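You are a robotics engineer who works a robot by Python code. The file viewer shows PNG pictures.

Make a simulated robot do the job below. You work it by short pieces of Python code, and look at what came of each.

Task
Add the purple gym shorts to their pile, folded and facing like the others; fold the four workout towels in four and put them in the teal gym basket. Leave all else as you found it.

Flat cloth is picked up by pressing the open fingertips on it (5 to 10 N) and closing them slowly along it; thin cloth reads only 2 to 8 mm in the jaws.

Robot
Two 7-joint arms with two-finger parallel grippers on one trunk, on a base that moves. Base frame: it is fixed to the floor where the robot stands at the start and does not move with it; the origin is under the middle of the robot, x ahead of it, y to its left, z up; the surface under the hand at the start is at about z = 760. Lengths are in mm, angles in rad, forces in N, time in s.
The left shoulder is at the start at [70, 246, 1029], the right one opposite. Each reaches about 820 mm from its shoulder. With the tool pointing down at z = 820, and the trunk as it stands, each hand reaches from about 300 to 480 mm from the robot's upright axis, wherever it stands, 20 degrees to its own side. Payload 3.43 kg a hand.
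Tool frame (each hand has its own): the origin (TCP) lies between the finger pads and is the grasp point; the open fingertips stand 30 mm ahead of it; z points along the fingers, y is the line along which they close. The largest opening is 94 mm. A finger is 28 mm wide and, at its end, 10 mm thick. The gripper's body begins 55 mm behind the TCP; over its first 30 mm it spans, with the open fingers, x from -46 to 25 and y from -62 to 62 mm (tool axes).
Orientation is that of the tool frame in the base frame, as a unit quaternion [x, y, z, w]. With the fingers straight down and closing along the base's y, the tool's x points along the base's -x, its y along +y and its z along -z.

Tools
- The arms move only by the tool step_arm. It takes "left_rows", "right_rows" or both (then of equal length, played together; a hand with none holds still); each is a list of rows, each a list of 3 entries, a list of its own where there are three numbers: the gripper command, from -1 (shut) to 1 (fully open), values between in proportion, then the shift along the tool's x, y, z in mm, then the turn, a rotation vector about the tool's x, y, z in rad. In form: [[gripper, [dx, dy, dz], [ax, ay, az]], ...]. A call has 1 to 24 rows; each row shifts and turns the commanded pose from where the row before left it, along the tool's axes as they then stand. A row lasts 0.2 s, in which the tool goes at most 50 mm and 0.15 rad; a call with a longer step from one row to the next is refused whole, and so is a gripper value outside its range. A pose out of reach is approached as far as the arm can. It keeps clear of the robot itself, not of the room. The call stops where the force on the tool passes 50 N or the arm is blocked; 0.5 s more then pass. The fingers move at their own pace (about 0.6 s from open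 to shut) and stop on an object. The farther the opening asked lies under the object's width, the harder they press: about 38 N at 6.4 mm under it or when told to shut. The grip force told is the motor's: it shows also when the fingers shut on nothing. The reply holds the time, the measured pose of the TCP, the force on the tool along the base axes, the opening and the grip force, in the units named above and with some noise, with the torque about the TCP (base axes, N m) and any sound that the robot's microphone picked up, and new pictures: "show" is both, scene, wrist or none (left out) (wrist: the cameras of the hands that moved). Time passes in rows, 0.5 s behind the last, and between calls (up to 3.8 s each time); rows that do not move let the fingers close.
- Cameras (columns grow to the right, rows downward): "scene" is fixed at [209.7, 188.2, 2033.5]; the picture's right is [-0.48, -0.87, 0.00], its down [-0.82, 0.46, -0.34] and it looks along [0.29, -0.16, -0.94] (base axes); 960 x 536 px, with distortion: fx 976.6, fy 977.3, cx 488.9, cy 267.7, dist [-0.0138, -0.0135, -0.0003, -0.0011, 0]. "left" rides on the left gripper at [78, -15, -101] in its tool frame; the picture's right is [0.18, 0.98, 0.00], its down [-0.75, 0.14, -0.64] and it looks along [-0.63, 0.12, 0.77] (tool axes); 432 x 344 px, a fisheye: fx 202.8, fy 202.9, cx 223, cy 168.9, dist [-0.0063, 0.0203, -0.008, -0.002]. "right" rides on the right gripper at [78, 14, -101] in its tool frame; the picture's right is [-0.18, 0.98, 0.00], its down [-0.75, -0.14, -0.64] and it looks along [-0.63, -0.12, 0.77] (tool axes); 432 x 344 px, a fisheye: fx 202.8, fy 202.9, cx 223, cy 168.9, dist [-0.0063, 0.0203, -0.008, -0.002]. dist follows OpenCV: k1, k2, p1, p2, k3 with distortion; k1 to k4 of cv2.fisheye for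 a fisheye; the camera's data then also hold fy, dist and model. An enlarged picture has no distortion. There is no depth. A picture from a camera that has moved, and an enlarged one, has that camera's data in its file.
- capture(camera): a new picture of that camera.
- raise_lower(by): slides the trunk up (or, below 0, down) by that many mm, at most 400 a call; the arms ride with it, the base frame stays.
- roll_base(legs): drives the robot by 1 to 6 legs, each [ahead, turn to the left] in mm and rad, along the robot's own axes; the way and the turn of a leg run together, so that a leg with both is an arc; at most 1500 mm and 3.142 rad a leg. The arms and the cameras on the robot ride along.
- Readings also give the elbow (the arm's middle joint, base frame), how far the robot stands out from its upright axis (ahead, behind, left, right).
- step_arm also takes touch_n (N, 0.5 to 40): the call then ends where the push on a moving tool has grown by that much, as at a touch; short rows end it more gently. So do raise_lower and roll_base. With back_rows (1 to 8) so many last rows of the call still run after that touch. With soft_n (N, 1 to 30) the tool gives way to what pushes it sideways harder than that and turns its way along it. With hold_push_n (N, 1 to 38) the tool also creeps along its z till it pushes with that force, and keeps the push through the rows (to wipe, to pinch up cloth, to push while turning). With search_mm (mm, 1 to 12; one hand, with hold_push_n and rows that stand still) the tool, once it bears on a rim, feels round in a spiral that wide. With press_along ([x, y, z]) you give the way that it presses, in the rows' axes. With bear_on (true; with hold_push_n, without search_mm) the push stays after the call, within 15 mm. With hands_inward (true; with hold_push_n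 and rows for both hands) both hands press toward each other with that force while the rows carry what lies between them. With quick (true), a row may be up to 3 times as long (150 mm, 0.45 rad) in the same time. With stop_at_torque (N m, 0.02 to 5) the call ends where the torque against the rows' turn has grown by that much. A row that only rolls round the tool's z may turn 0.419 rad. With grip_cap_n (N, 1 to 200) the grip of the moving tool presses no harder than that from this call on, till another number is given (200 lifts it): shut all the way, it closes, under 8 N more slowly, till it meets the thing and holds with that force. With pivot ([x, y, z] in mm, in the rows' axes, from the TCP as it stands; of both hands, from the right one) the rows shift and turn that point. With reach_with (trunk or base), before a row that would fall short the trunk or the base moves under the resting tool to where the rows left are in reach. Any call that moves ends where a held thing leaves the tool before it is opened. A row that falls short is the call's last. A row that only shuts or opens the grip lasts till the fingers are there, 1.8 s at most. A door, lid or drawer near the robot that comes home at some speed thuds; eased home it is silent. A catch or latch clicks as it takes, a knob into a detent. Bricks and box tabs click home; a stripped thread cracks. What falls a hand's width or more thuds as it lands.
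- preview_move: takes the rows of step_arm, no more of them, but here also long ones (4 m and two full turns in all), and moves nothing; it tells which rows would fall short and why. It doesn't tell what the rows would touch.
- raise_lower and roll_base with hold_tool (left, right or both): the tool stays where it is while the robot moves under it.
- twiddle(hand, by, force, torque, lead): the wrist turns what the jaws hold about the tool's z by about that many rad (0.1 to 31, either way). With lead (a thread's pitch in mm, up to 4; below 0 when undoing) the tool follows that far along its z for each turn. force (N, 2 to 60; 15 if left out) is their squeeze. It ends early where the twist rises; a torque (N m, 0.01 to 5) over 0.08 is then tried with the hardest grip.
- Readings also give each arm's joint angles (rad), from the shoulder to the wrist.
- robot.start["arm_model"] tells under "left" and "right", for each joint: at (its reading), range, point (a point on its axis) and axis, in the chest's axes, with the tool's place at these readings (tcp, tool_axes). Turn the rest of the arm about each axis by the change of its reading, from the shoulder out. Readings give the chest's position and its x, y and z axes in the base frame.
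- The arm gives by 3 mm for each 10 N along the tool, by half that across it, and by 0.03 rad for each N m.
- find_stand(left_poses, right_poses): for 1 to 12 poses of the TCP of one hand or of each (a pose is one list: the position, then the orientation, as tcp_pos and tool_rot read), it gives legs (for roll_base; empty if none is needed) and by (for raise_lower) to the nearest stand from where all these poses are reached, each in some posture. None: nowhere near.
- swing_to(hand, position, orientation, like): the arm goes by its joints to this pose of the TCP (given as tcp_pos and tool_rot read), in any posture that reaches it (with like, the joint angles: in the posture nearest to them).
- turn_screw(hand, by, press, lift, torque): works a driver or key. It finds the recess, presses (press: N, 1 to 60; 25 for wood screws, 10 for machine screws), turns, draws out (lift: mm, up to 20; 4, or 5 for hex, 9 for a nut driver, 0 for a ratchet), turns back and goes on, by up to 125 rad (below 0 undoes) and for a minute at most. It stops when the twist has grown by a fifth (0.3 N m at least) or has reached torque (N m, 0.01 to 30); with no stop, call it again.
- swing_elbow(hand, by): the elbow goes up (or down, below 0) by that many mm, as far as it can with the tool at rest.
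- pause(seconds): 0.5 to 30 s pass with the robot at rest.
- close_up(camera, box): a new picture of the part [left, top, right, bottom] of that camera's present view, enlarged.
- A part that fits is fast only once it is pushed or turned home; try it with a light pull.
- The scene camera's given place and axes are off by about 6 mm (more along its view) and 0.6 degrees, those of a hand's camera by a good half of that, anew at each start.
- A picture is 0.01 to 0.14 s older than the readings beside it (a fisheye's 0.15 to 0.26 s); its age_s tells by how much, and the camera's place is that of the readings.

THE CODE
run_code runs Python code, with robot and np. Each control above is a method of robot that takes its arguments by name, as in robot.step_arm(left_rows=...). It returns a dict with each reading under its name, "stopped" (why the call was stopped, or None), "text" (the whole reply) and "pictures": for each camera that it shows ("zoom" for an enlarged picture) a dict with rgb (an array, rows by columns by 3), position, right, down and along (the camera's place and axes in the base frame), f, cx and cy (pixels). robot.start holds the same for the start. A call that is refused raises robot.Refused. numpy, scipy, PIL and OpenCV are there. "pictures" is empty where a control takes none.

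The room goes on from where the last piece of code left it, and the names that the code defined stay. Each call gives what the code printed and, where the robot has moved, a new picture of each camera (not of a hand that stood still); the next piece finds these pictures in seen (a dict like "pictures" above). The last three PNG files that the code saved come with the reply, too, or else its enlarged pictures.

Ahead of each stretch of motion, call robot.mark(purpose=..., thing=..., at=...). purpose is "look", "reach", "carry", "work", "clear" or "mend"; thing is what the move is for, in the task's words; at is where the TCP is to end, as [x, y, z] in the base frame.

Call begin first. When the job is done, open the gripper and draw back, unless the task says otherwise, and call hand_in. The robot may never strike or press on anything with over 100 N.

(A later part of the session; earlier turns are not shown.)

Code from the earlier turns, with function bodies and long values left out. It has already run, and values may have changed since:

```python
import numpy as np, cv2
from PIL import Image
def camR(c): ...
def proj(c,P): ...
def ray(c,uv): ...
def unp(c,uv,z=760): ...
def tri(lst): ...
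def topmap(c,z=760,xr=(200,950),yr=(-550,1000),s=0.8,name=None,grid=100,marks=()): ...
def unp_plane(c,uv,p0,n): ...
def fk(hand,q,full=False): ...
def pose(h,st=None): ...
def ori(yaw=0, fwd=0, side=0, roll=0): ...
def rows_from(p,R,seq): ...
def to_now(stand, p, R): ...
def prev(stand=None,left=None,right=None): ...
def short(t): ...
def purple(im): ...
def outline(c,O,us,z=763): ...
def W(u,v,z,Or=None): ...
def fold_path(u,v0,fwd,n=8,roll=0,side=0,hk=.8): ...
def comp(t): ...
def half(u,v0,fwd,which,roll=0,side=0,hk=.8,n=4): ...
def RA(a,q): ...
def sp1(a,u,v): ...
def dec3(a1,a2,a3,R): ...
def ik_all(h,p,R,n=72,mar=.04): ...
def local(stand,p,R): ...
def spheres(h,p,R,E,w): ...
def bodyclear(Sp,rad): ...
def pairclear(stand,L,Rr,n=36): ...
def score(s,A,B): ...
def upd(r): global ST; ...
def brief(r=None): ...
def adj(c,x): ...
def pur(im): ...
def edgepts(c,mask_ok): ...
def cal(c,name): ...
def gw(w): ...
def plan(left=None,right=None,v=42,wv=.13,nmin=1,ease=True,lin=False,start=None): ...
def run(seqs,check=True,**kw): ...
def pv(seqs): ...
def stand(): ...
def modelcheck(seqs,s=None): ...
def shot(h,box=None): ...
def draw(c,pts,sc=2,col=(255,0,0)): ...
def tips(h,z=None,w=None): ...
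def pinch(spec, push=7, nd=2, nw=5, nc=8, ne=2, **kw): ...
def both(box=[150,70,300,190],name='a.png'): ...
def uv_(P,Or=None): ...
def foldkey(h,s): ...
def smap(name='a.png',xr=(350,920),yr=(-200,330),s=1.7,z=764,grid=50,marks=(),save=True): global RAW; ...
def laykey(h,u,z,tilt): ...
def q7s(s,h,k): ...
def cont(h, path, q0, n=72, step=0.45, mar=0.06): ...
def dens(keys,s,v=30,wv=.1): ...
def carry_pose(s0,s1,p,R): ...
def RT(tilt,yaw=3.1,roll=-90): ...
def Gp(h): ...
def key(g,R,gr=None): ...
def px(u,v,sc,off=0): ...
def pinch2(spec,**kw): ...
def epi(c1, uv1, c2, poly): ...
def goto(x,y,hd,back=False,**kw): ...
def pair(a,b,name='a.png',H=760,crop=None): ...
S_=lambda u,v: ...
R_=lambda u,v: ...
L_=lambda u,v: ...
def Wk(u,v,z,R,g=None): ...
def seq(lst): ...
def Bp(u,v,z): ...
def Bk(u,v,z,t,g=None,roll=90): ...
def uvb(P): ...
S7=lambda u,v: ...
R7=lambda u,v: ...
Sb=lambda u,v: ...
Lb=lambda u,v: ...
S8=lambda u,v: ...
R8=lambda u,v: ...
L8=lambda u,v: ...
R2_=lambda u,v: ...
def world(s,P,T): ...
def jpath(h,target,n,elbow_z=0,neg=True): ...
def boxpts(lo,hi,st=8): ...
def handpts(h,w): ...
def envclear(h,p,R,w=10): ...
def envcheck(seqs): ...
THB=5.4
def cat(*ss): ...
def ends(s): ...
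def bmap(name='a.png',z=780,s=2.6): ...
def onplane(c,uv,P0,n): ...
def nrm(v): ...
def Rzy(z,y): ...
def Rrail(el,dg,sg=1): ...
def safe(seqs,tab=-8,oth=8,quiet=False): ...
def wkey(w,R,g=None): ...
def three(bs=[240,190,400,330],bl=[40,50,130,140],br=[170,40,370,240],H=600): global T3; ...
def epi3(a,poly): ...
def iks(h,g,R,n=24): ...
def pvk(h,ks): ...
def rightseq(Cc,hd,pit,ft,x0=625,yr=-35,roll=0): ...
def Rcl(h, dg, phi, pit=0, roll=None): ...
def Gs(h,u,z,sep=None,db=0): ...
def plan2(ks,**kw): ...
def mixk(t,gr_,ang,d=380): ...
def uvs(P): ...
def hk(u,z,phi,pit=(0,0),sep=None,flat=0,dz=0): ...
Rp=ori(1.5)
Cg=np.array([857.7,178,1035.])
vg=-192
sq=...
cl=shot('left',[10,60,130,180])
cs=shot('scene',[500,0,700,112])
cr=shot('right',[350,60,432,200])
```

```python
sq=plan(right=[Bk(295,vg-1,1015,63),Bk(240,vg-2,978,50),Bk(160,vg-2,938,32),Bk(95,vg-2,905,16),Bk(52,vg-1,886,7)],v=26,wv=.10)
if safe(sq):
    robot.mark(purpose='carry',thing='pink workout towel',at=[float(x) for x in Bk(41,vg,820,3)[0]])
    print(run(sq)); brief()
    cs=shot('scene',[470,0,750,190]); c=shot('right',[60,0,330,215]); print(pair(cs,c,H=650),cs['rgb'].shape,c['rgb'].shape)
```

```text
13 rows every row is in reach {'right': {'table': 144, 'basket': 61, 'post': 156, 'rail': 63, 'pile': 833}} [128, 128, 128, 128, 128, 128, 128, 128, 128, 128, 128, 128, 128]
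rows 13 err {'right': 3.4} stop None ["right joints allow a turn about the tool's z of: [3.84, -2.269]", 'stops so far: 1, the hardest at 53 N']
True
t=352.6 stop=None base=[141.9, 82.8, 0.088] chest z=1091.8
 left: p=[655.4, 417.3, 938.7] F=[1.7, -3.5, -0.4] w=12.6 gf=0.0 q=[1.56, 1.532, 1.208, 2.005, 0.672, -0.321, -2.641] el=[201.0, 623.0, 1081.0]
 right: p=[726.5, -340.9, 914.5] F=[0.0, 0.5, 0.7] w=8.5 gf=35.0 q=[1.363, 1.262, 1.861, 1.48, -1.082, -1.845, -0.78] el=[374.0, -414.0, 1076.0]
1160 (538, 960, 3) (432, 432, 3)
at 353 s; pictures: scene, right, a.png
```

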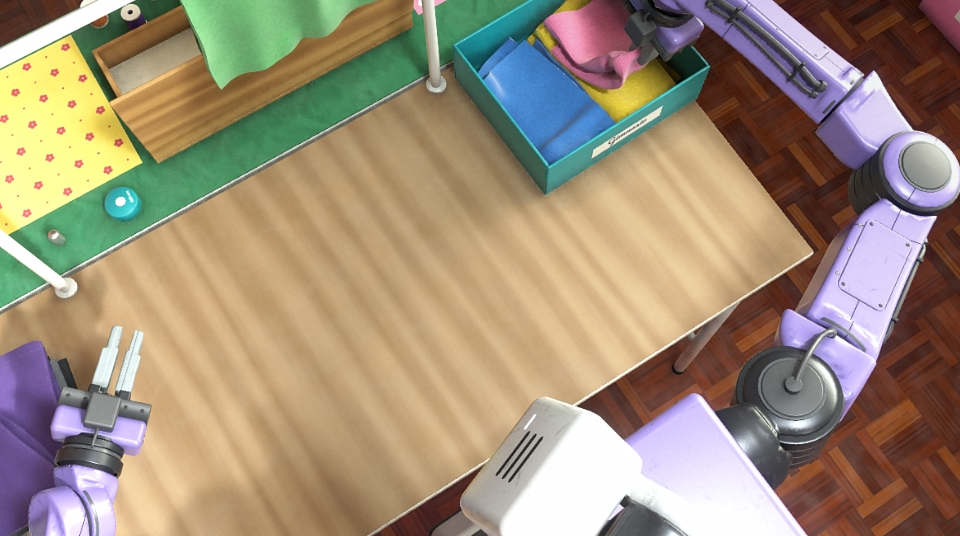

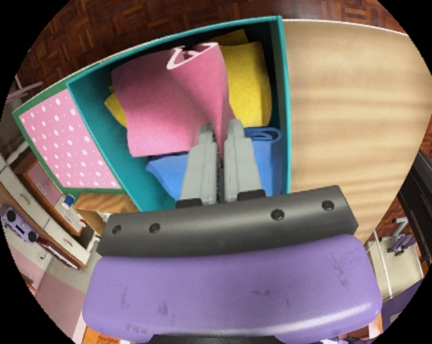

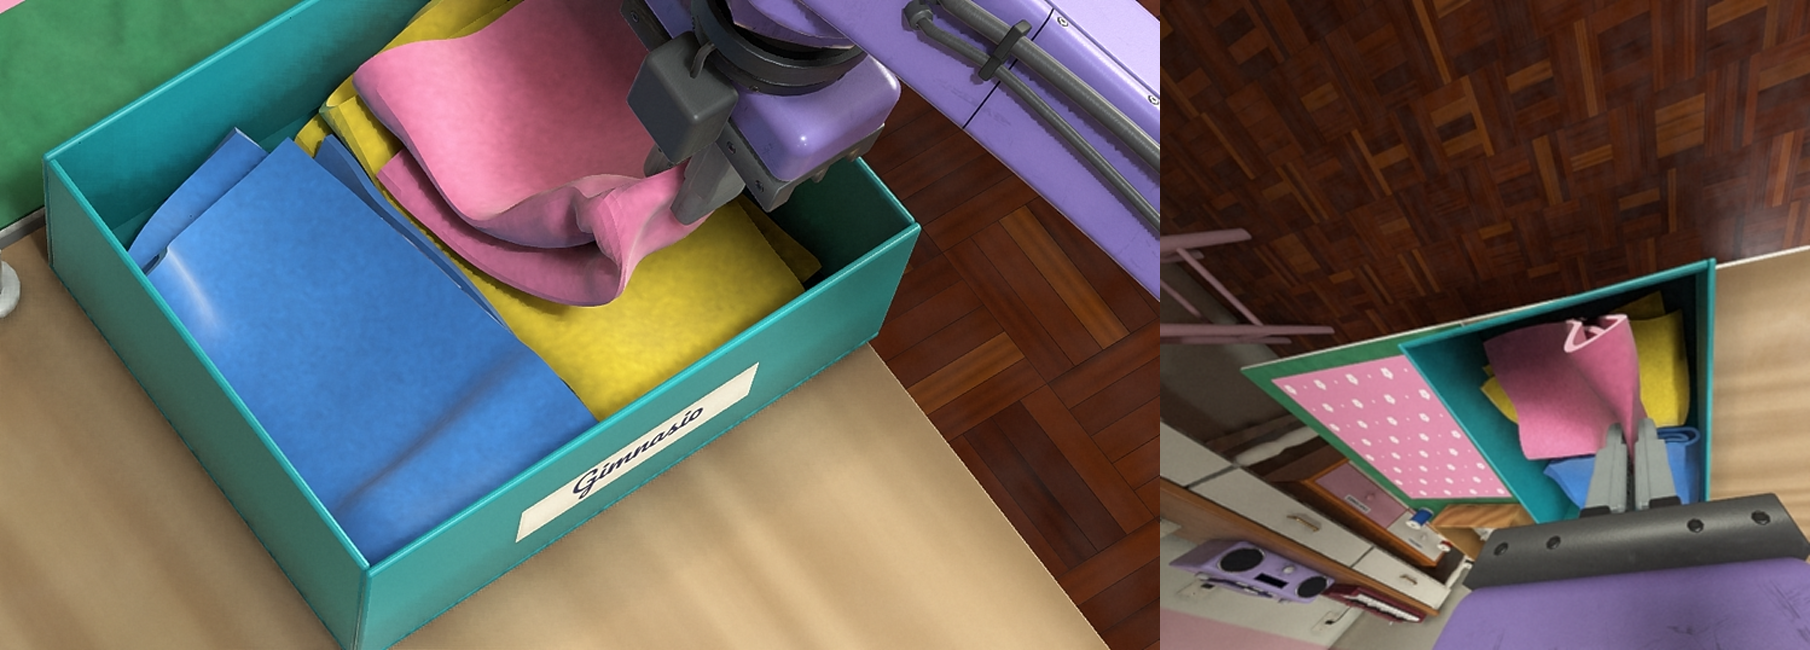

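```python
s1=538/650; s2=432/650
p,e=tri([(cs,np.array((358,75))*s1),(c,np.array((363,455))*s2)]); print(uvb(p),e)
for z in (795,805,815): print(z,uvb(unp(cs,np.array([(378,178),(405,152),(465,36),(525,2)])*s1,z)))
cs=shot('scene',[530,0,680,100]); c=shot('right',[95,30,235,170]); print(pair(cs,c,H=750))
```

```text
[[ 202.9 -143.6  820.9]] [1.9, 1.9]
795 [[ 167.5 -131.2  795. ]
 [ 171.4 -148.2  795. ]
 [ 204.1 -203.8  795. ]
 [ 203.5 -235.8  795. ]]
805 [[ 162.7 -127.   805. ]
 [ 166.7 -143.9  805. ]
 [ 199.1 -199.1  805. ]
 [ 198.5 -230.7  805. ]]
815 [[ 158.  -122.8  815. ]
 [ 161.9 -139.6  815. ]
 [ 194.1 -194.3  815. ]
 [ 193.4 -225.7  815. ]]
1338
at 353 s; pictures: none, as the robot has not moved
```

View /dev/shm/a.png

```text
The path /dev/shm/a.png does not exist. Please provide a valid path.
```

```python
import os; print(os.getcwd())
cs=shot('scene',[530,0,680,100]); c=shot('right',[95,30,235,170]); print(pair(cs,c,name='c.png',H=750))
```

```text
/workdir/runs/start0
1338
at 353 s; pictures: none, as the robot has not moved
```

View /workdir/runs/start0/c.png

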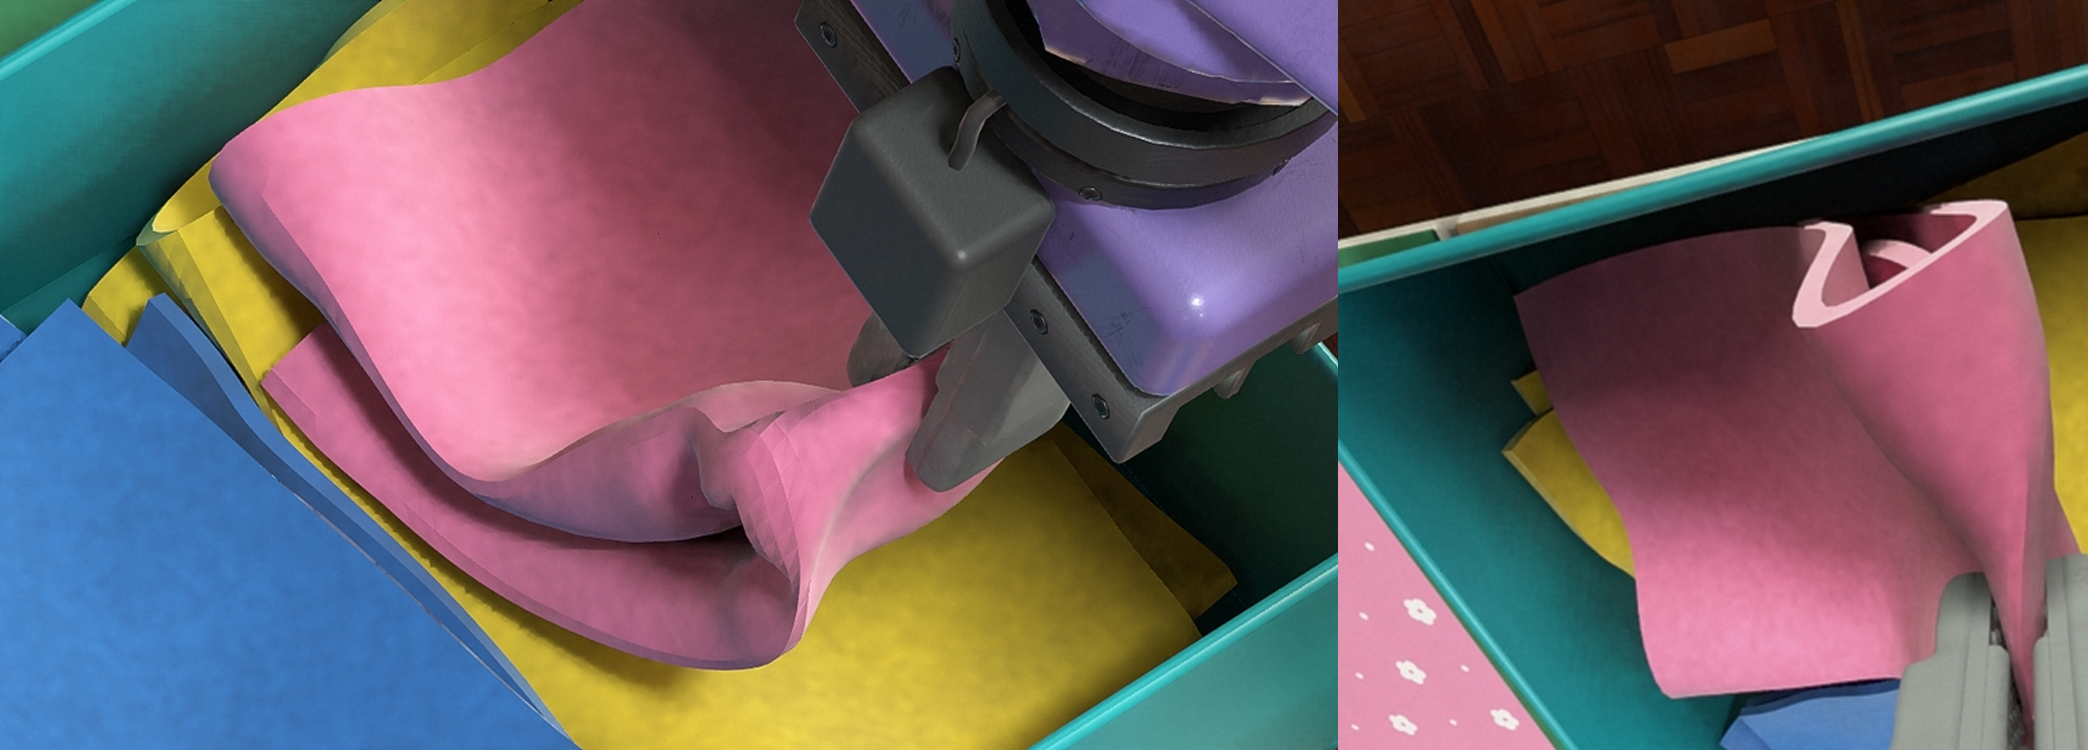

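```python
sqU=plan(right=[Bk(85,vg,955,22),Bk(150,vg,1025,42),Bk(225,vg,1064,58),Bk(292,vg,1058,68),Bk(290,vg,1012,70)],v=34,wv=.11)
sqD=plan(right=[Bk(238,vg,965,70),Bk(160,vg,918,70),Bk(95,vg,888,70),Bk(44,vg,872,68)],v=26,start=ends(sqU))
print(safe(cat(sqU,sqD))); envcheck(sqD)
```

```text
26 rows every row is in reach {'right': {'table': 85, 'basket': 10, 'post': 157, 'rail': 48, 'pile': 822}} [128, 128, 128, 128, 128, 128, 128, 128, 128, 128, 128, 128, 128, 128, 128, 128, 128, 128, 128, 128, 128, 128, 127, 122, 119, 117]
True
right {'table': (85, 12), 'basket': (10, 9), 'post': (159, 0), 'rail': (114, 0), 'pile': (822, 5)}
at 353 s; pictures: scene
```

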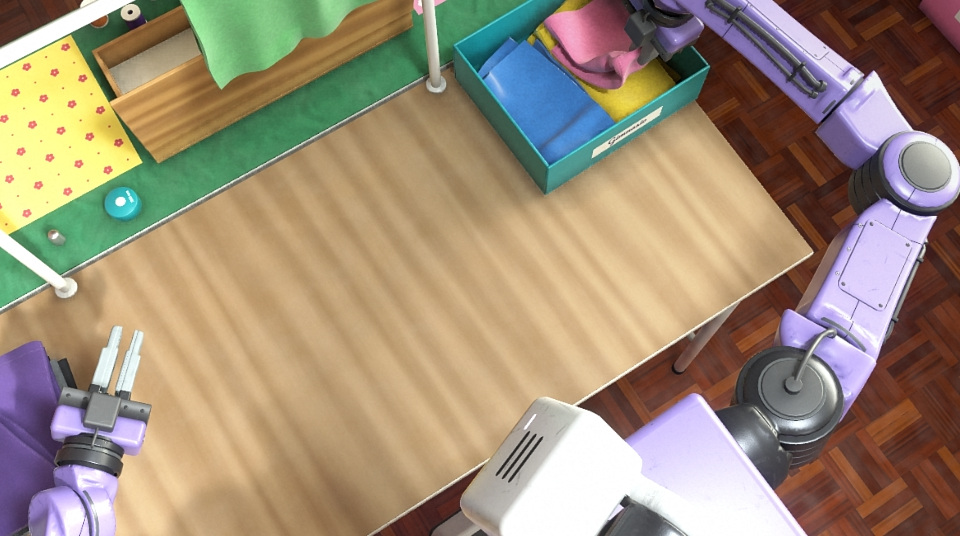

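```python
sqU=plan(right=[Bk(85,vg,955,22),Bk(150,vg,1025,42),Bk(225,vg,1064,58),Bk(296,vg,1058,69)],v=32,wv=.11)
if safe(sqU):
    robot.mark(purpose='mend',thing='pink workout towel',at=[float(x) for x in sqU['right'][-1][0]])
    print(run(sqU)); brief()
```

```text
12 rows every row is in reach {'right': {'table': 155, 'basket': 73, 'post': 156, 'rail': 52, 'pile': 834}} [128, 128, 128, 128, 128, 128, 128, 128, 128, 128, 128, 128]
rows 12 err {'right': 2.2} stop None ["right joints allow a turn about the tool's z of: [4.363, -1.745]", 'stops so far: 1, the hardest at 53 N']
True
t=355.4 stop=None base=[141.9, 82.8, 0.088] chest z=1092.6
 left: p=[655.9, 417.4, 938.3] F=[1.6, -3.6, -0.3] w=12.6 gf=0.0 q=[1.566, 1.531, 1.199, 2.004, 0.681, -0.323, -2.648] el=[202.0, 623.0, 1082.0]
 right: p=[946.6, -322.8, 1067.5] F=[-1.0, 1.4, -0.3] w=7.9 gf=33.6 q=[1.368, 0.955, 2.068, 1.075, -1.745, -0.71, -1.29] el=[442.0, -361.0, 1069.0]
at 356 s; pictures: scene, right
```

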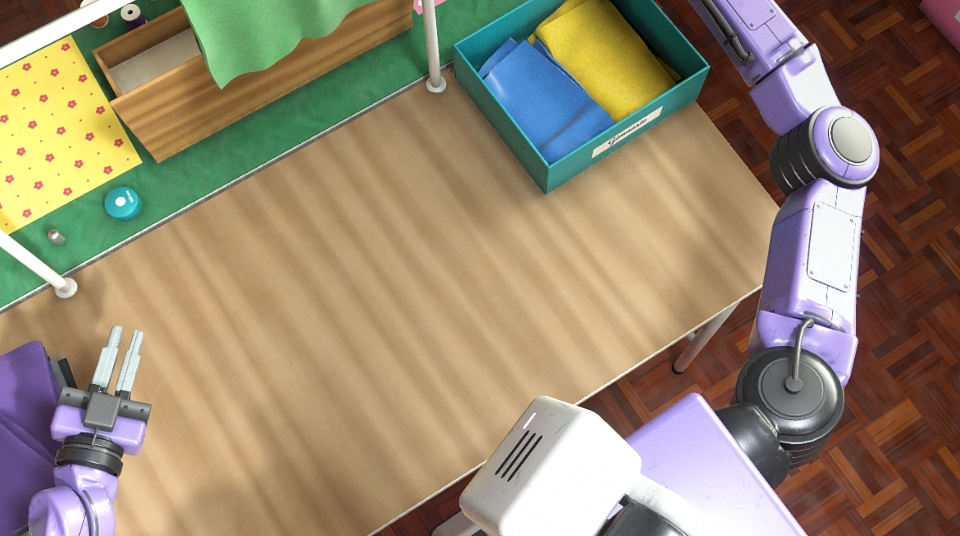

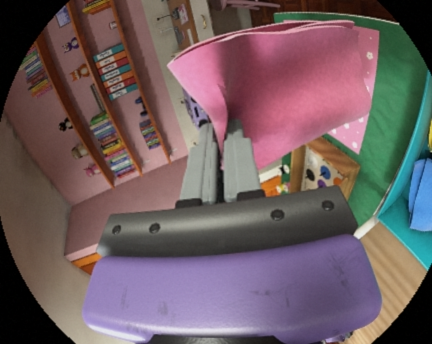

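```python
sqD=plan(right=[Bk(292,vg,1012,70),Bk(238,vg,966,70),Bk(160,vg,922,70),Bk(100,vg,896,70),Bk(58,vg,876,68)],v=26)
if safe(sqD):
    robot.mark(purpose='carry',thing='pink workout towel',at=[float(x) for x in Bk(45,vg,826,20)[0]])
    print(run(sqD)); brief()
    cs=shot('scene',[510,0,710,125]); c=shot('right',[130,10,330,200]); print(pair(cs,c,H=680))
```

```text
14 rows every row is in reach {'right': {'table': 89, 'basket': 19, 'post': 156, 'rail': 70, 'pile': 823}} [128, 128, 128, 128, 128, 128, 128, 128, 128, 128, 128, 128, 124, 121]
rows 14 err {'right': 2.1} stop None ["right joints allow a turn about the tool's z of: [5.061, -2.094]", 'stops so far: 1, the hardest at 53 N']
True
t=363.3 stop=None base=[141.9, 82.8, 0.088] chest z=1092.5
 left: p=[655.6, 417.3, 938.5] F=[1.8, -3.4, -0.3] w=12.6 gf=0.2 q=[1.562, 1.531, 1.203, 2.004, 0.679, -0.323, -2.646] el=[202.0, 623.0, 1082.0]
 right: p=[709.0, -343.6, 885.8] F=[-0.3, 0.8, -0.4] w=7.9 gf=33.5 q=[2.665, 0.827, -0.452, 2.019, -1.073, 0.845, -1.876] el=[364.0, -369.0, 1246.0]
1213
at 363 s; pictures: scene, right, a.png
```

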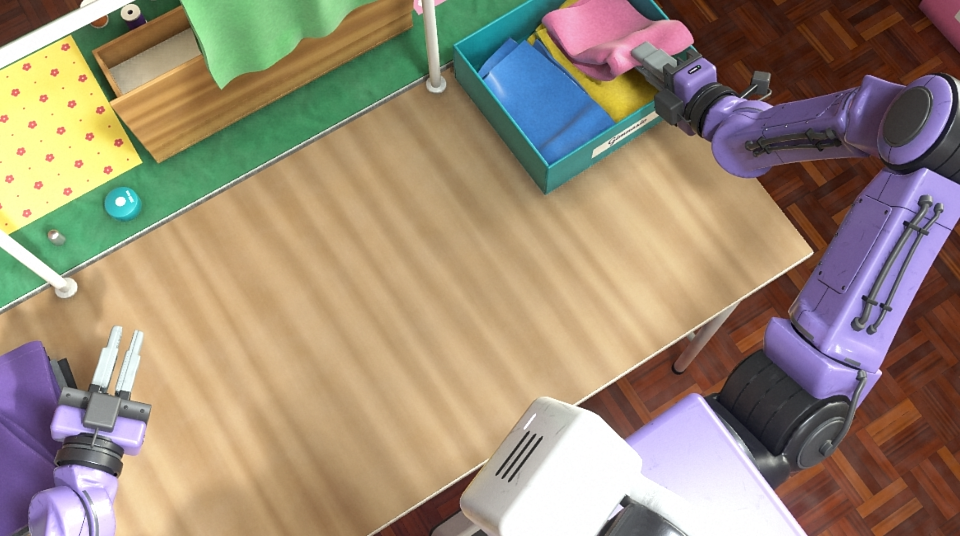

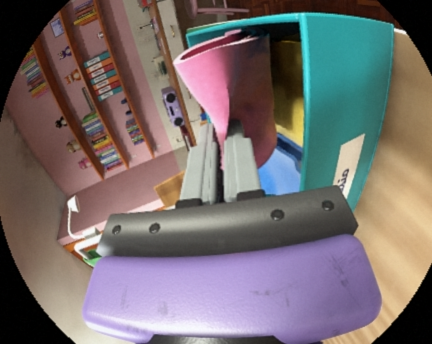

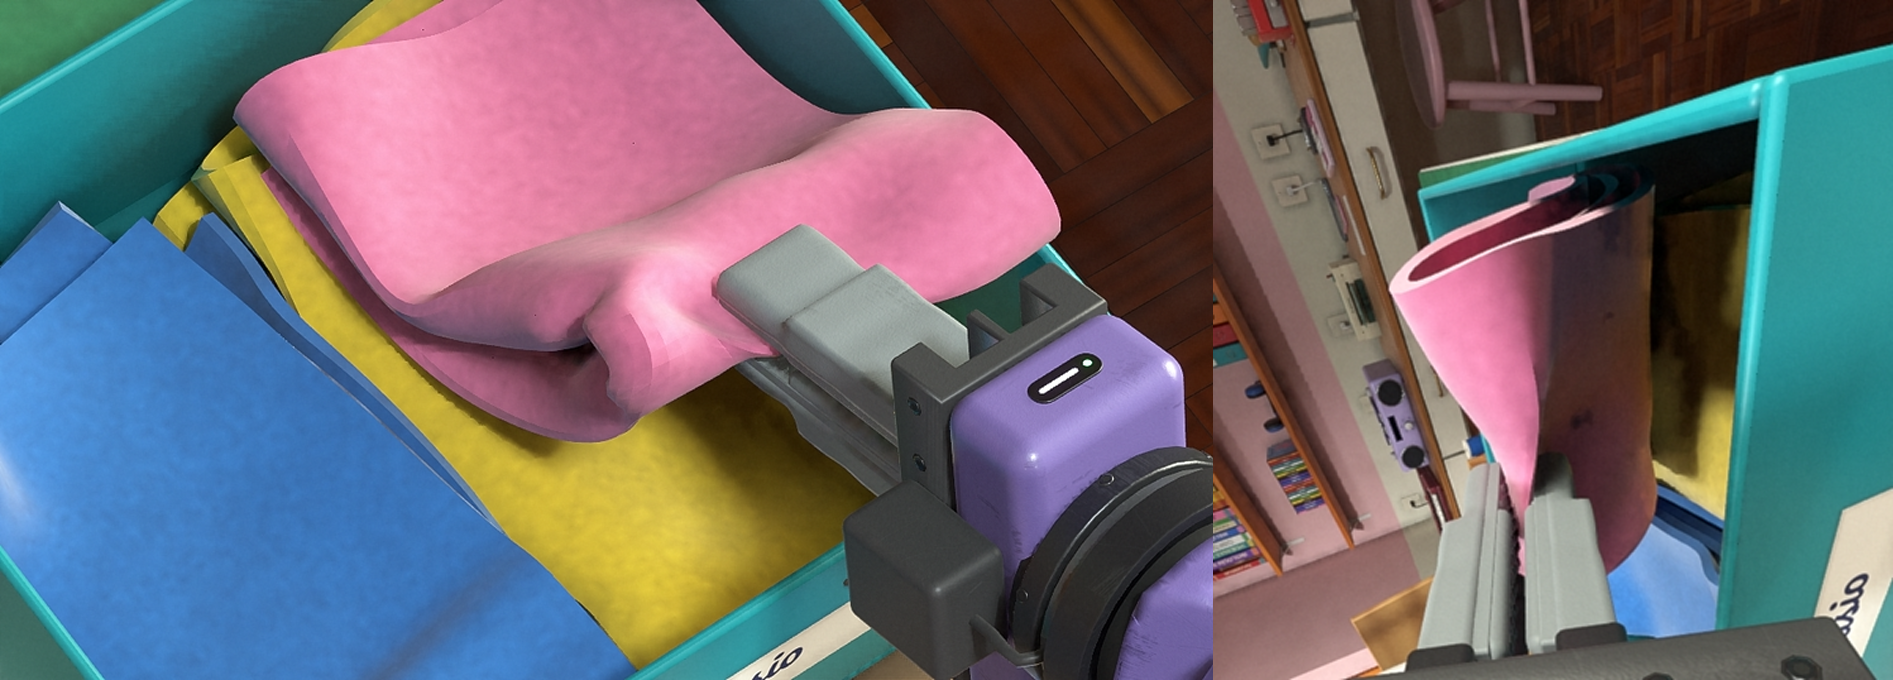

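```python
s1=538/680
print(uvb(unp(cs,np.array([(262,172),(440,5)])*s1,805)),uvb(unp(cs,np.array([(237,110),(480,10),(683,0)])*s1,820)))
print(uvb(unp(cs,np.array([(1058,225),(975,112)])*s1,885)))
for ft,uf,zf in ((20,44,828),(30,48,832),(10,42,826)):
    sq=plan(right=[Bk(46,-189,866,52),Bk(43,-188,850,(52+ft)/2-4),Bk(uf,-187,zf,ft)],v=18,wv=.11)
    print(ft,safe(sq,oth=3))
```

```text
[[ 194.2 -141.4  805. ]
 [ 210.  -212.2  805. ]] [[ 206.1 -140.6  820. ]
 [ 195.  -212.9  820. ]
 [ 166.9 -260.   820. ]]
[[  29.8 -263.4  885. ]
 [  67.6 -266.5  885. ]]
10 rows every row is in reach {'right': {'table': 81, 'basket': 12, 'post': 236, 'rail': 234, 'pile': 820}} [125, 128, 128, 128, 128, 128, 128, 128, 128, 128]
20 True
8 rows every row is in reach {'right': {'table': 80, 'basket': 11, 'post': 245, 'rail': 275, 'pile': 821}} [126, 128, 128, 128, 128, 128, 128, 128]
30 True
11 rows every row is in reach {'right': {'table': 83, 'basket': 14, 'post': 225, 'rail': 194, 'pile': 819}} [126, 128, 128, 128, 128, 128, 128, 128, 128, 128, 128]
10 True
at 363 s; pictures: scene
```

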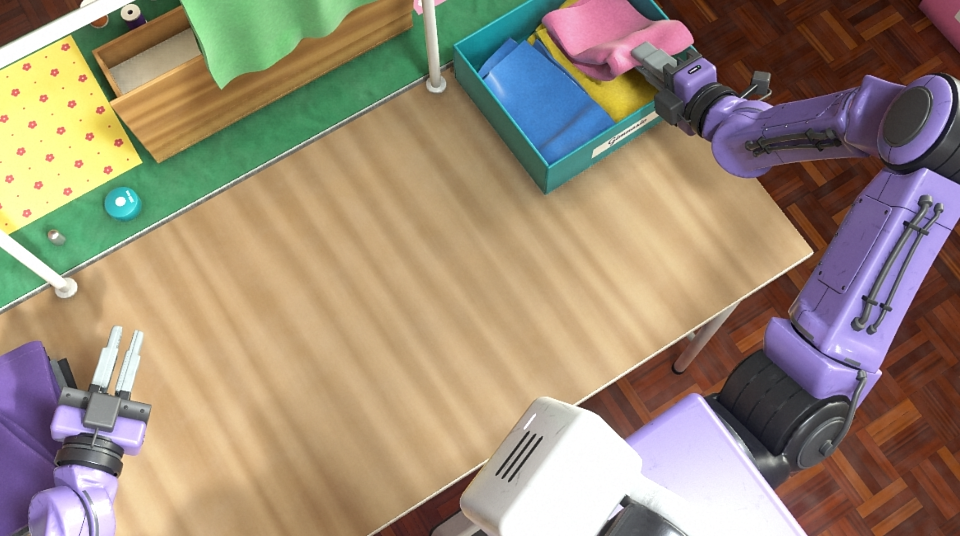

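```python
sq=plan(right=[Bk(47,-189,866,52),Bk(44,-188,850,32),Bk(44,-187,830,18)],v=18,wv=.11)
if safe(sq,oth=3):
    print(run(sq)); brief()
    cs=shot('scene',[510,0,710,125]); c=shot('right',[90,0,310,200]); print(pair(cs,c,H=680))
```

```text
10 rows every row is in reach {'right': {'table': 83, 'basket': 13, 'post': 234, 'rail': 224, 'pile': 820}} [126, 128, 128, 128, 128, 128, 128, 128, 128, 128]
rows 10 err {'right': 0.5} stop None ["right joints allow a turn about the tool's z of: [5.585, -1.92]", 'stops so far: 1, the hardest at 53 N']
True
t=365.8 stop=None base=[141.9, 82.8, 0.088] chest z=1092.5
 left: p=[655.5, 417.4, 938.6] F=[1.4, -3.5, 0.3] w=12.6 gf=0.1 q=[1.562, 1.531, 1.204, 2.004, 0.679, -0.321, -2.646] el=[202.0, 623.0, 1082.0]
 right: p=[712.3, -339.4, 859.0] F=[-1.1, 0.4, 1.5] w=7.6 gf=32.1 q=[2.567, 0.82, -0.073, 1.682, -0.71, -0.646, -1.339] el=[385.0, -358.0, 1241.0]
1213
at 366 s; pictures: scene, right, a.png
```

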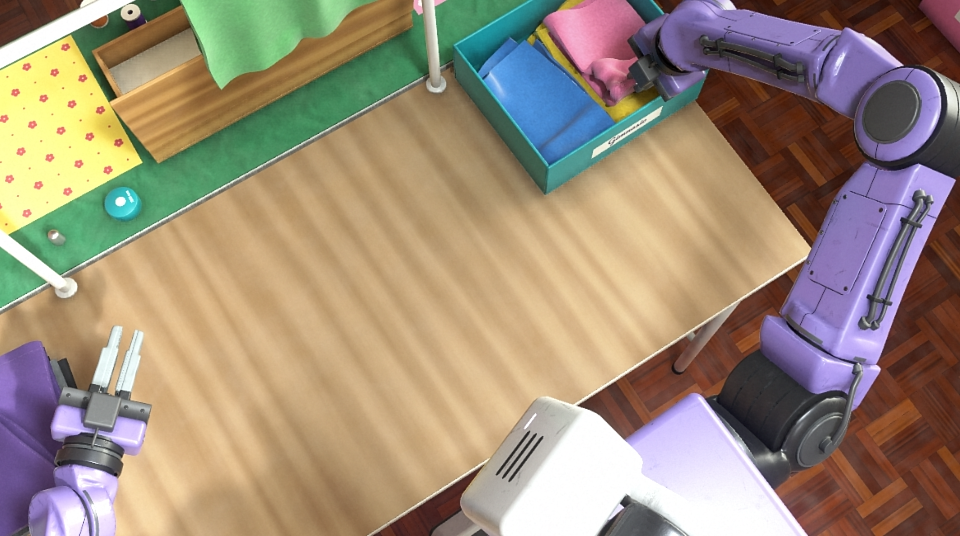

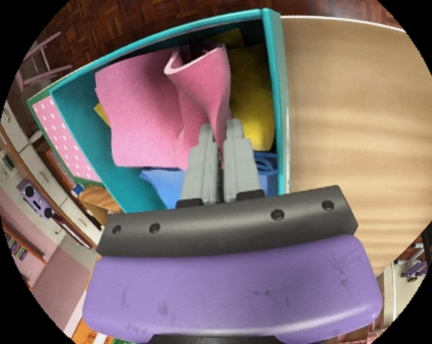

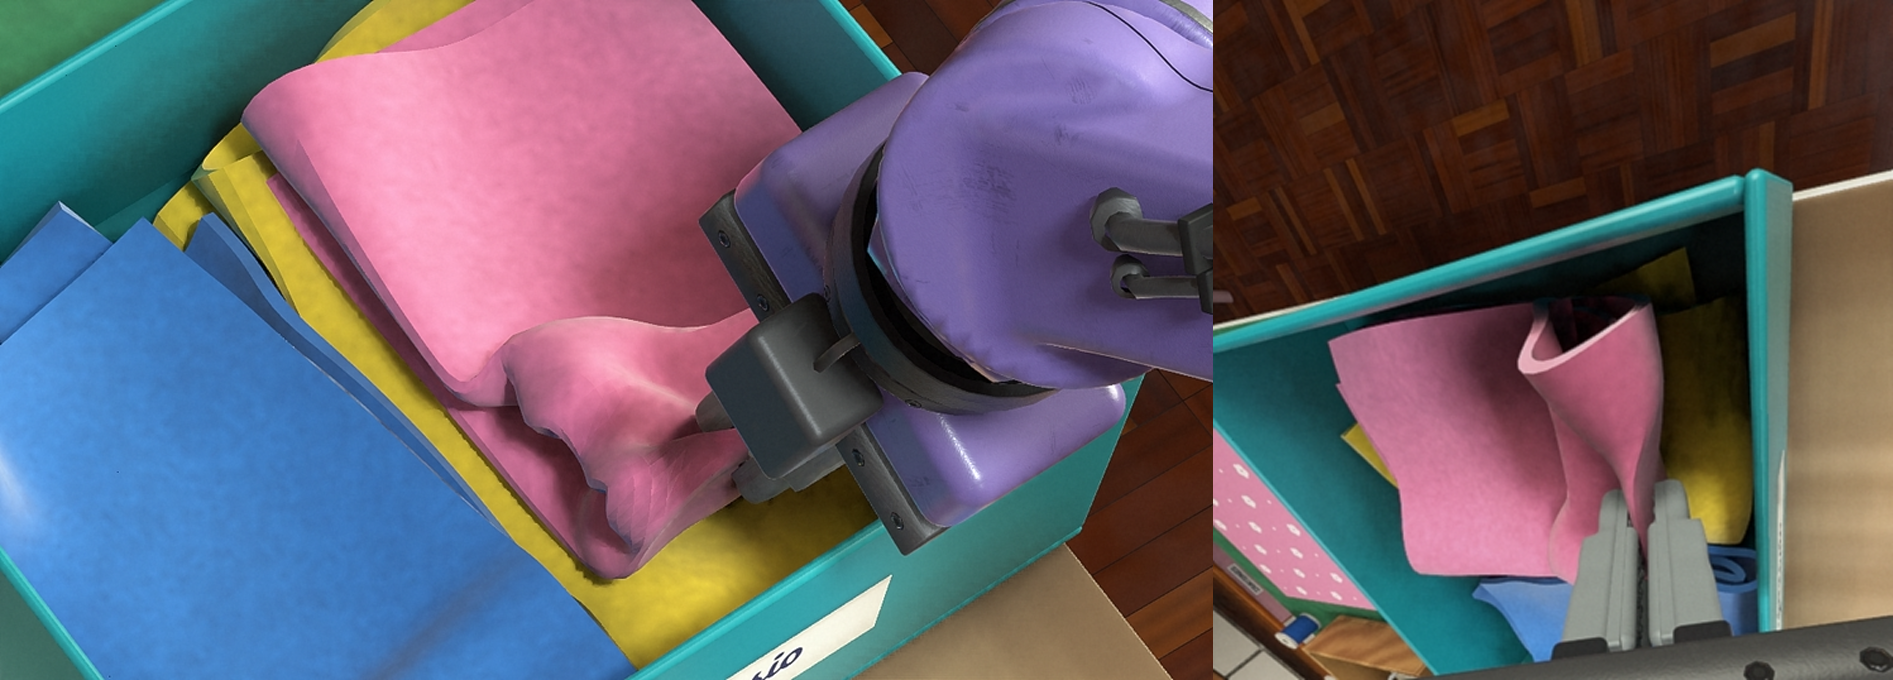

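```python
R0_=RT(2,THB,90); v_=-187
s={'right':seq([(Bp(41,v_,832),RT(12,THB,90),-1),(Bp(37,v_,835),RT(6,THB,90),-1),(Bp(34,v_,838),R0_,-1),(Bp(34,v_,839),R0_,16),(Bp(34,v_,841),R0_,24),(Bp(32,v_,850),R0_,26),(Bp(28,v_,866),R0_,26),(Bp(26,v_,892),RT(6,THB,90),26),(Bp(15,v_+5,922),RT(12,THB,90),26),(Bp(0,v_+15,945),RT(18,THB,90),26)])}
print([round(float(envclear('right',p,R,(g+1)*47)['basket']),1) for p,R,g in s['right']])
if safe(s,oth=2):
    robot.mark(purpose='clear',thing='pink workout towel',at=[float(x) for x in s['right'][-1][0]])
    print(run(s)); brief()
    cs=shot('scene',[510,0,710,125]); c=shot('right',[110,0,290,170]); print(pair(cs,c,H=680))
```

```text
[14.2, 12.6, 13.3, 9.4, 10.9, 19.9, 36.1, 60.1, 88.3, 111.3]
10 rows every row is in reach {'right': {'table': 88, 'basket': 9, 'post': 211, 'rail': 153, 'pile': 819}} [128, 128, 128, 128, 128, 128, 128, 128, 128, 128]
rows 10 err {'right': 1.0} stop None ["right joints allow a turn about the tool's z of: [5.411, -1.396]", 'stops so far: 1, the hardest at 53 N']
True
t=368.3 stop=None base=[142.0, 82.8, 0.088] chest z=1092.3
 left: p=[655.4, 418.1, 938.5] F=[2.1, -4.3, -0.7] w=12.6 gf=0.0 q=[1.564, 1.532, 1.203, 2.004, 0.677, -0.323, -2.644] el=[201.0, 623.0, 1081.0]
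 right: p=[667.0, -328.1, 974.4] F=[0.3, 1.6, 0.6] w=26.5 gf=0.1 q=[2.958, 0.534, -0.332, 1.881, -0.269, -0.745, -1.566] el=[321.0, -307.0, 1327.0]
1213
at 368 s; pictures: scene, right, a.png
```

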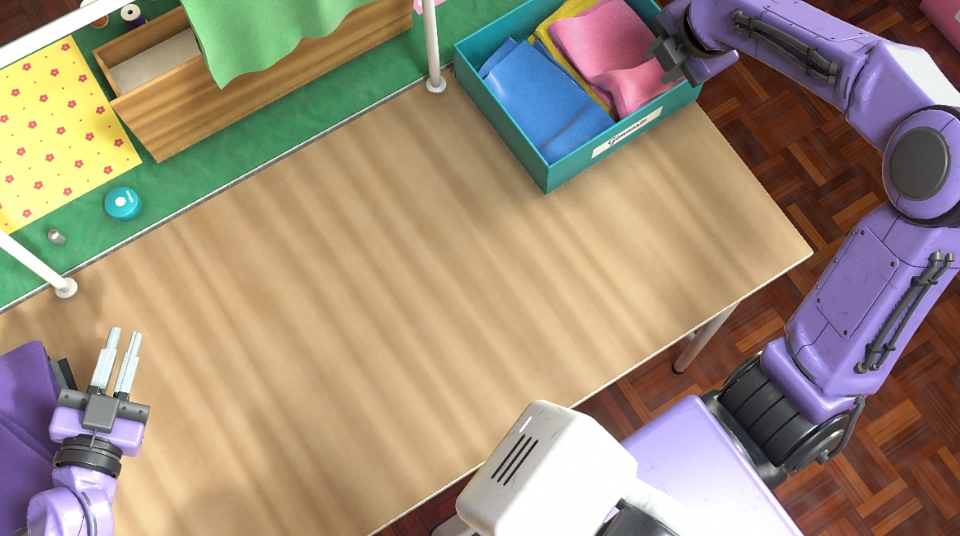

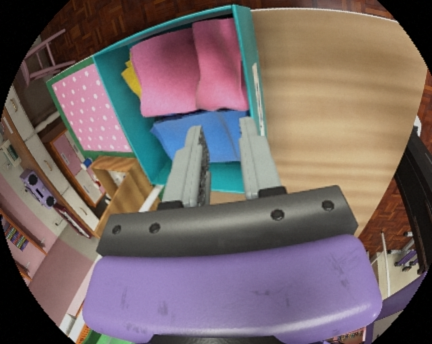

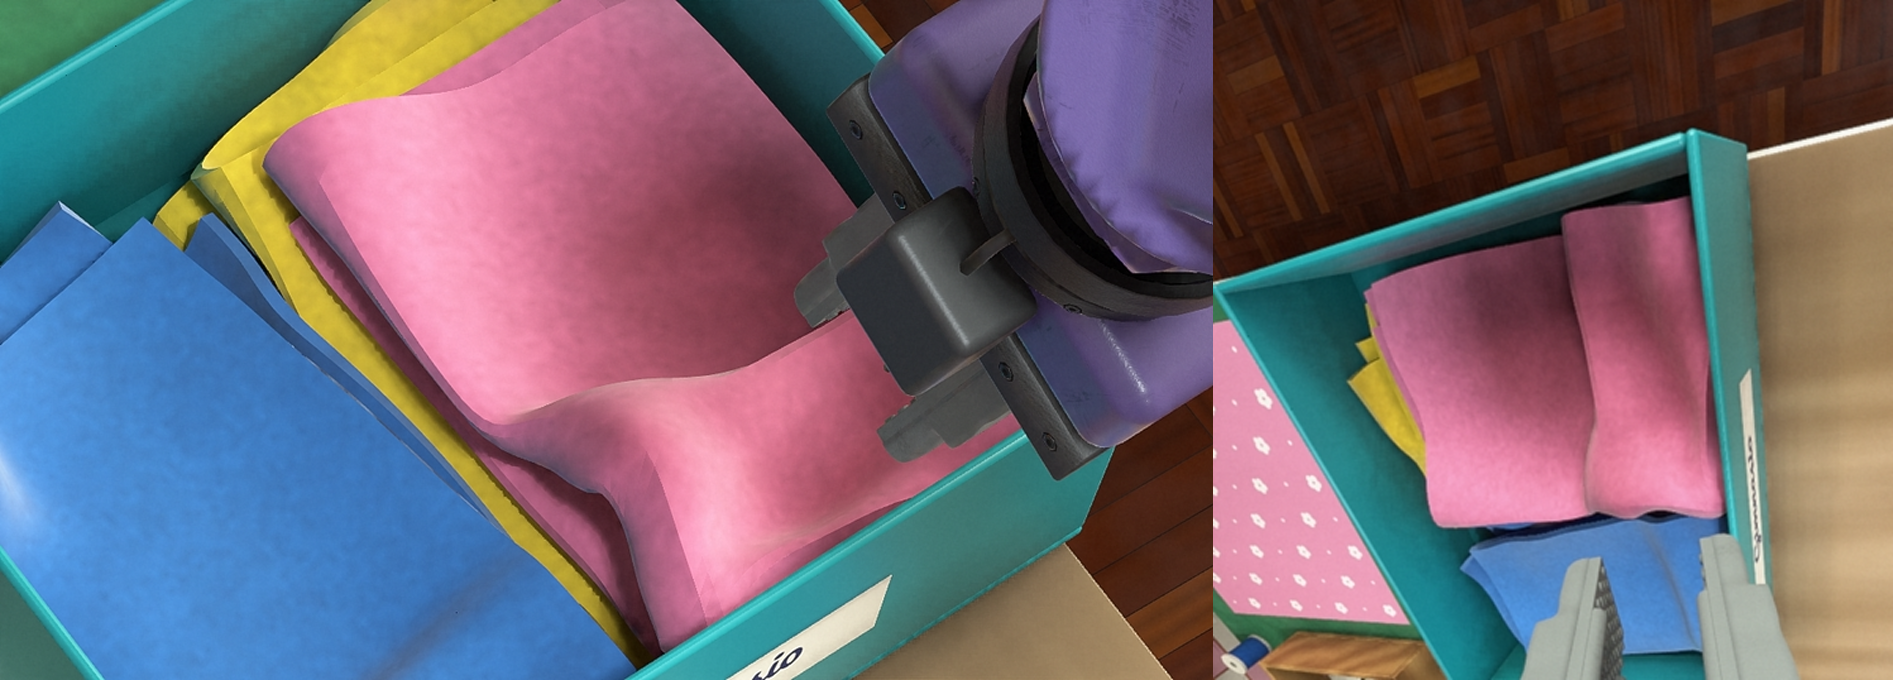

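```python
s1=538/680; s2=432/680
def epi2(c1,uv,c2,pts):
    pts=np.array(pts,float); best=None
    for i in range(len(pts)-1):
        for t in np.linspace(0,1,15):
            p,e=tri([(c1,uv),(c2,pts[i]+(pts[i+1]-pts[i])*t)])
            if best is None or e[0]<best[1]: best=(p,e[0])
    return best
PW=np.array([(1563,212),(1572,280),(1585,345),(1597,410),(1588,460),(1585,505)])-[1213,0]
for a_ in [(560,398),(650,380),(750,365),(840,318)]:
    p,e=epi2(cs,np.array(a_)*s1,c,PW*s2); print(uvb(p),e)
for a_,b_ in [((265,150),(1432,518)),((718,590),(1722,515))]:
    p,e=tri([(cs,np.array(a_)*s1),(c,(np.array(b_)-[1213,0])*s2)]); print(uvb(p),e)
c=shot('right',[170,5,265,125]); Image.fromarray(draw(c,[],2)).save('b.png')
```

```text
[[  79.9 -152.3  836.2]] 0.4
[[  70.  -173.1  840.1]] 0.0
[[  71.8 -212.6  808.3]] 0.0
[[  66.4 -236.7  816.7]] 0.0
[[ 195.5 -142.1  819.5]] [3.5, 3.5]
[[   6.9 -147.6  846.9]] [2.0, 2.0]
at 368 s; pictures: b.png
```

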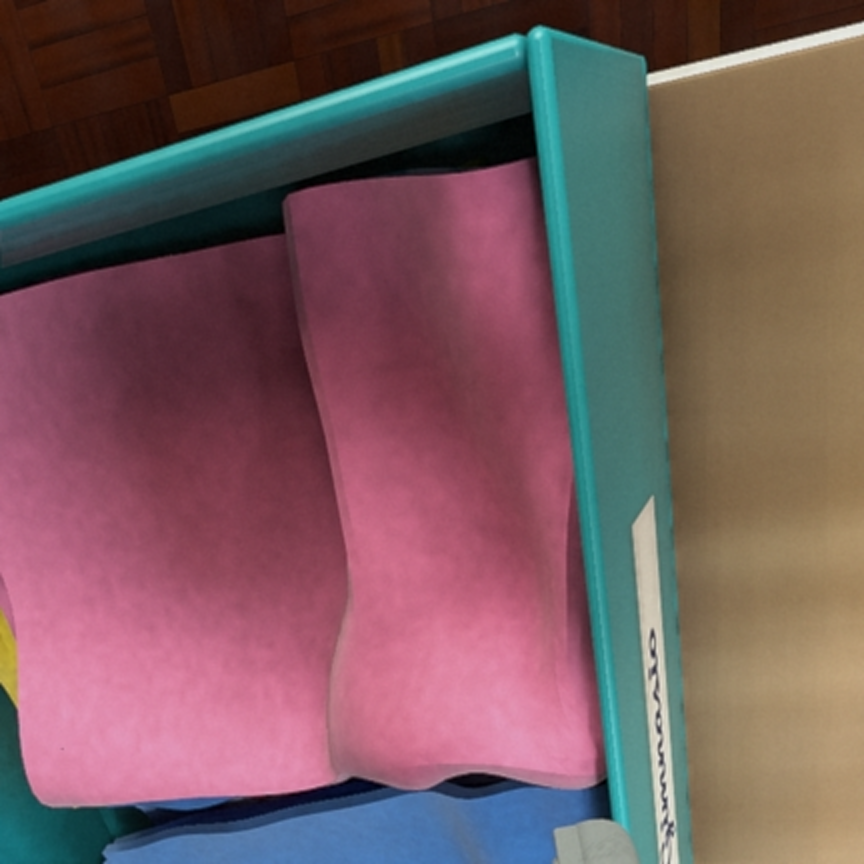

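```python
cs=shot('scene',[160,0,320,110]); cl=shot('left',[105,100,215,210]); print(pair(cs,cl,H=650))
```

```text
1160
at 368 s; pictures: a.png
```

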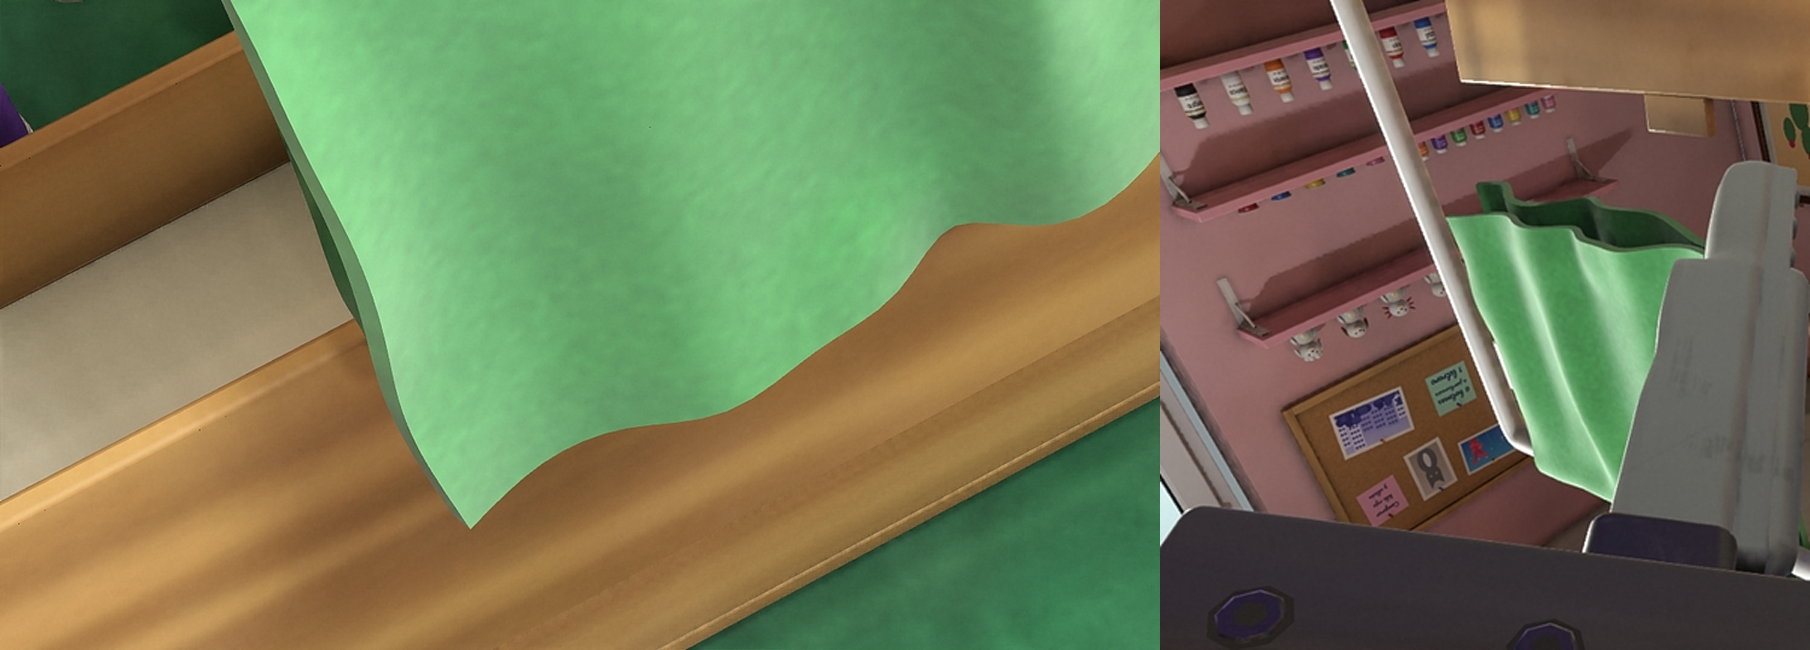

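```python
Rg=Rrail(48,-25,-1); zg=Rg.apply([0,0,1]); xg=Rg.apply([1,0,0]); print(zg,xg)
g0=Cg-34*zg+2*xg
sq=plan(left=[key([755,300,968],RT(106,-30,45),gw(26)),key(g0-25*zg+[0,0,4],Rrail(44,-25,-1),gw(34)),key(g0,Rg)])
if safe(sq,tab=0):
    robot.mark(purpose='reach',thing='green workout towel',at=[float(x) for x in key(Cg+15*zg,Rg)[0]])
    print(run(sq)); brief()
    cs=shot('scene',[140,30,300,140]); cl=shot('left',[160,50,280,170]); print(pair(cs,cl,H=650))
```

```text
[ 0.6851358  -0.2774212   0.67351794] [ 0.04901205 -0.90498156 -0.42261826]
15 rows every row is in reach {'left': {'table': 6, 'basket': 270, 'post': 147, 'rail': 203, 'pile': 35}} [125, 118, 110, 103, 96, 89, 83, 78, 74, 71, 55, 39, 28, 23, 26]
rows 15 err {'left': 1.5} stop None ["left joints allow a turn about the tool's z of: [0.873, -5.236]", 'stops so far: 1, the hardest at 53 N']
True
t=371.7 stop=None base=[141.9, 82.8, 0.088] chest z=1092.4
 left: p=[813.5, 192.5, 991.1] F=[2.0, -5.0, -0.7] w=33.7 gf=0.0 q=[1.115, 0.398, 1.593, 1.187, 1.88, -1.278, -2.208] el=[431.0, 440.0, 971.0]
 right: p=[667.0, -328.8, 973.8] F=[-0.4, 0.5, 0.5] w=26.5 gf=0.1 q=[2.958, 0.534, -0.332, 1.881, -0.269, -0.749, -1.564] el=[322.0, -307.0, 1327.0]
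1160
at 372 s; pictures: scene, left, a.png
```

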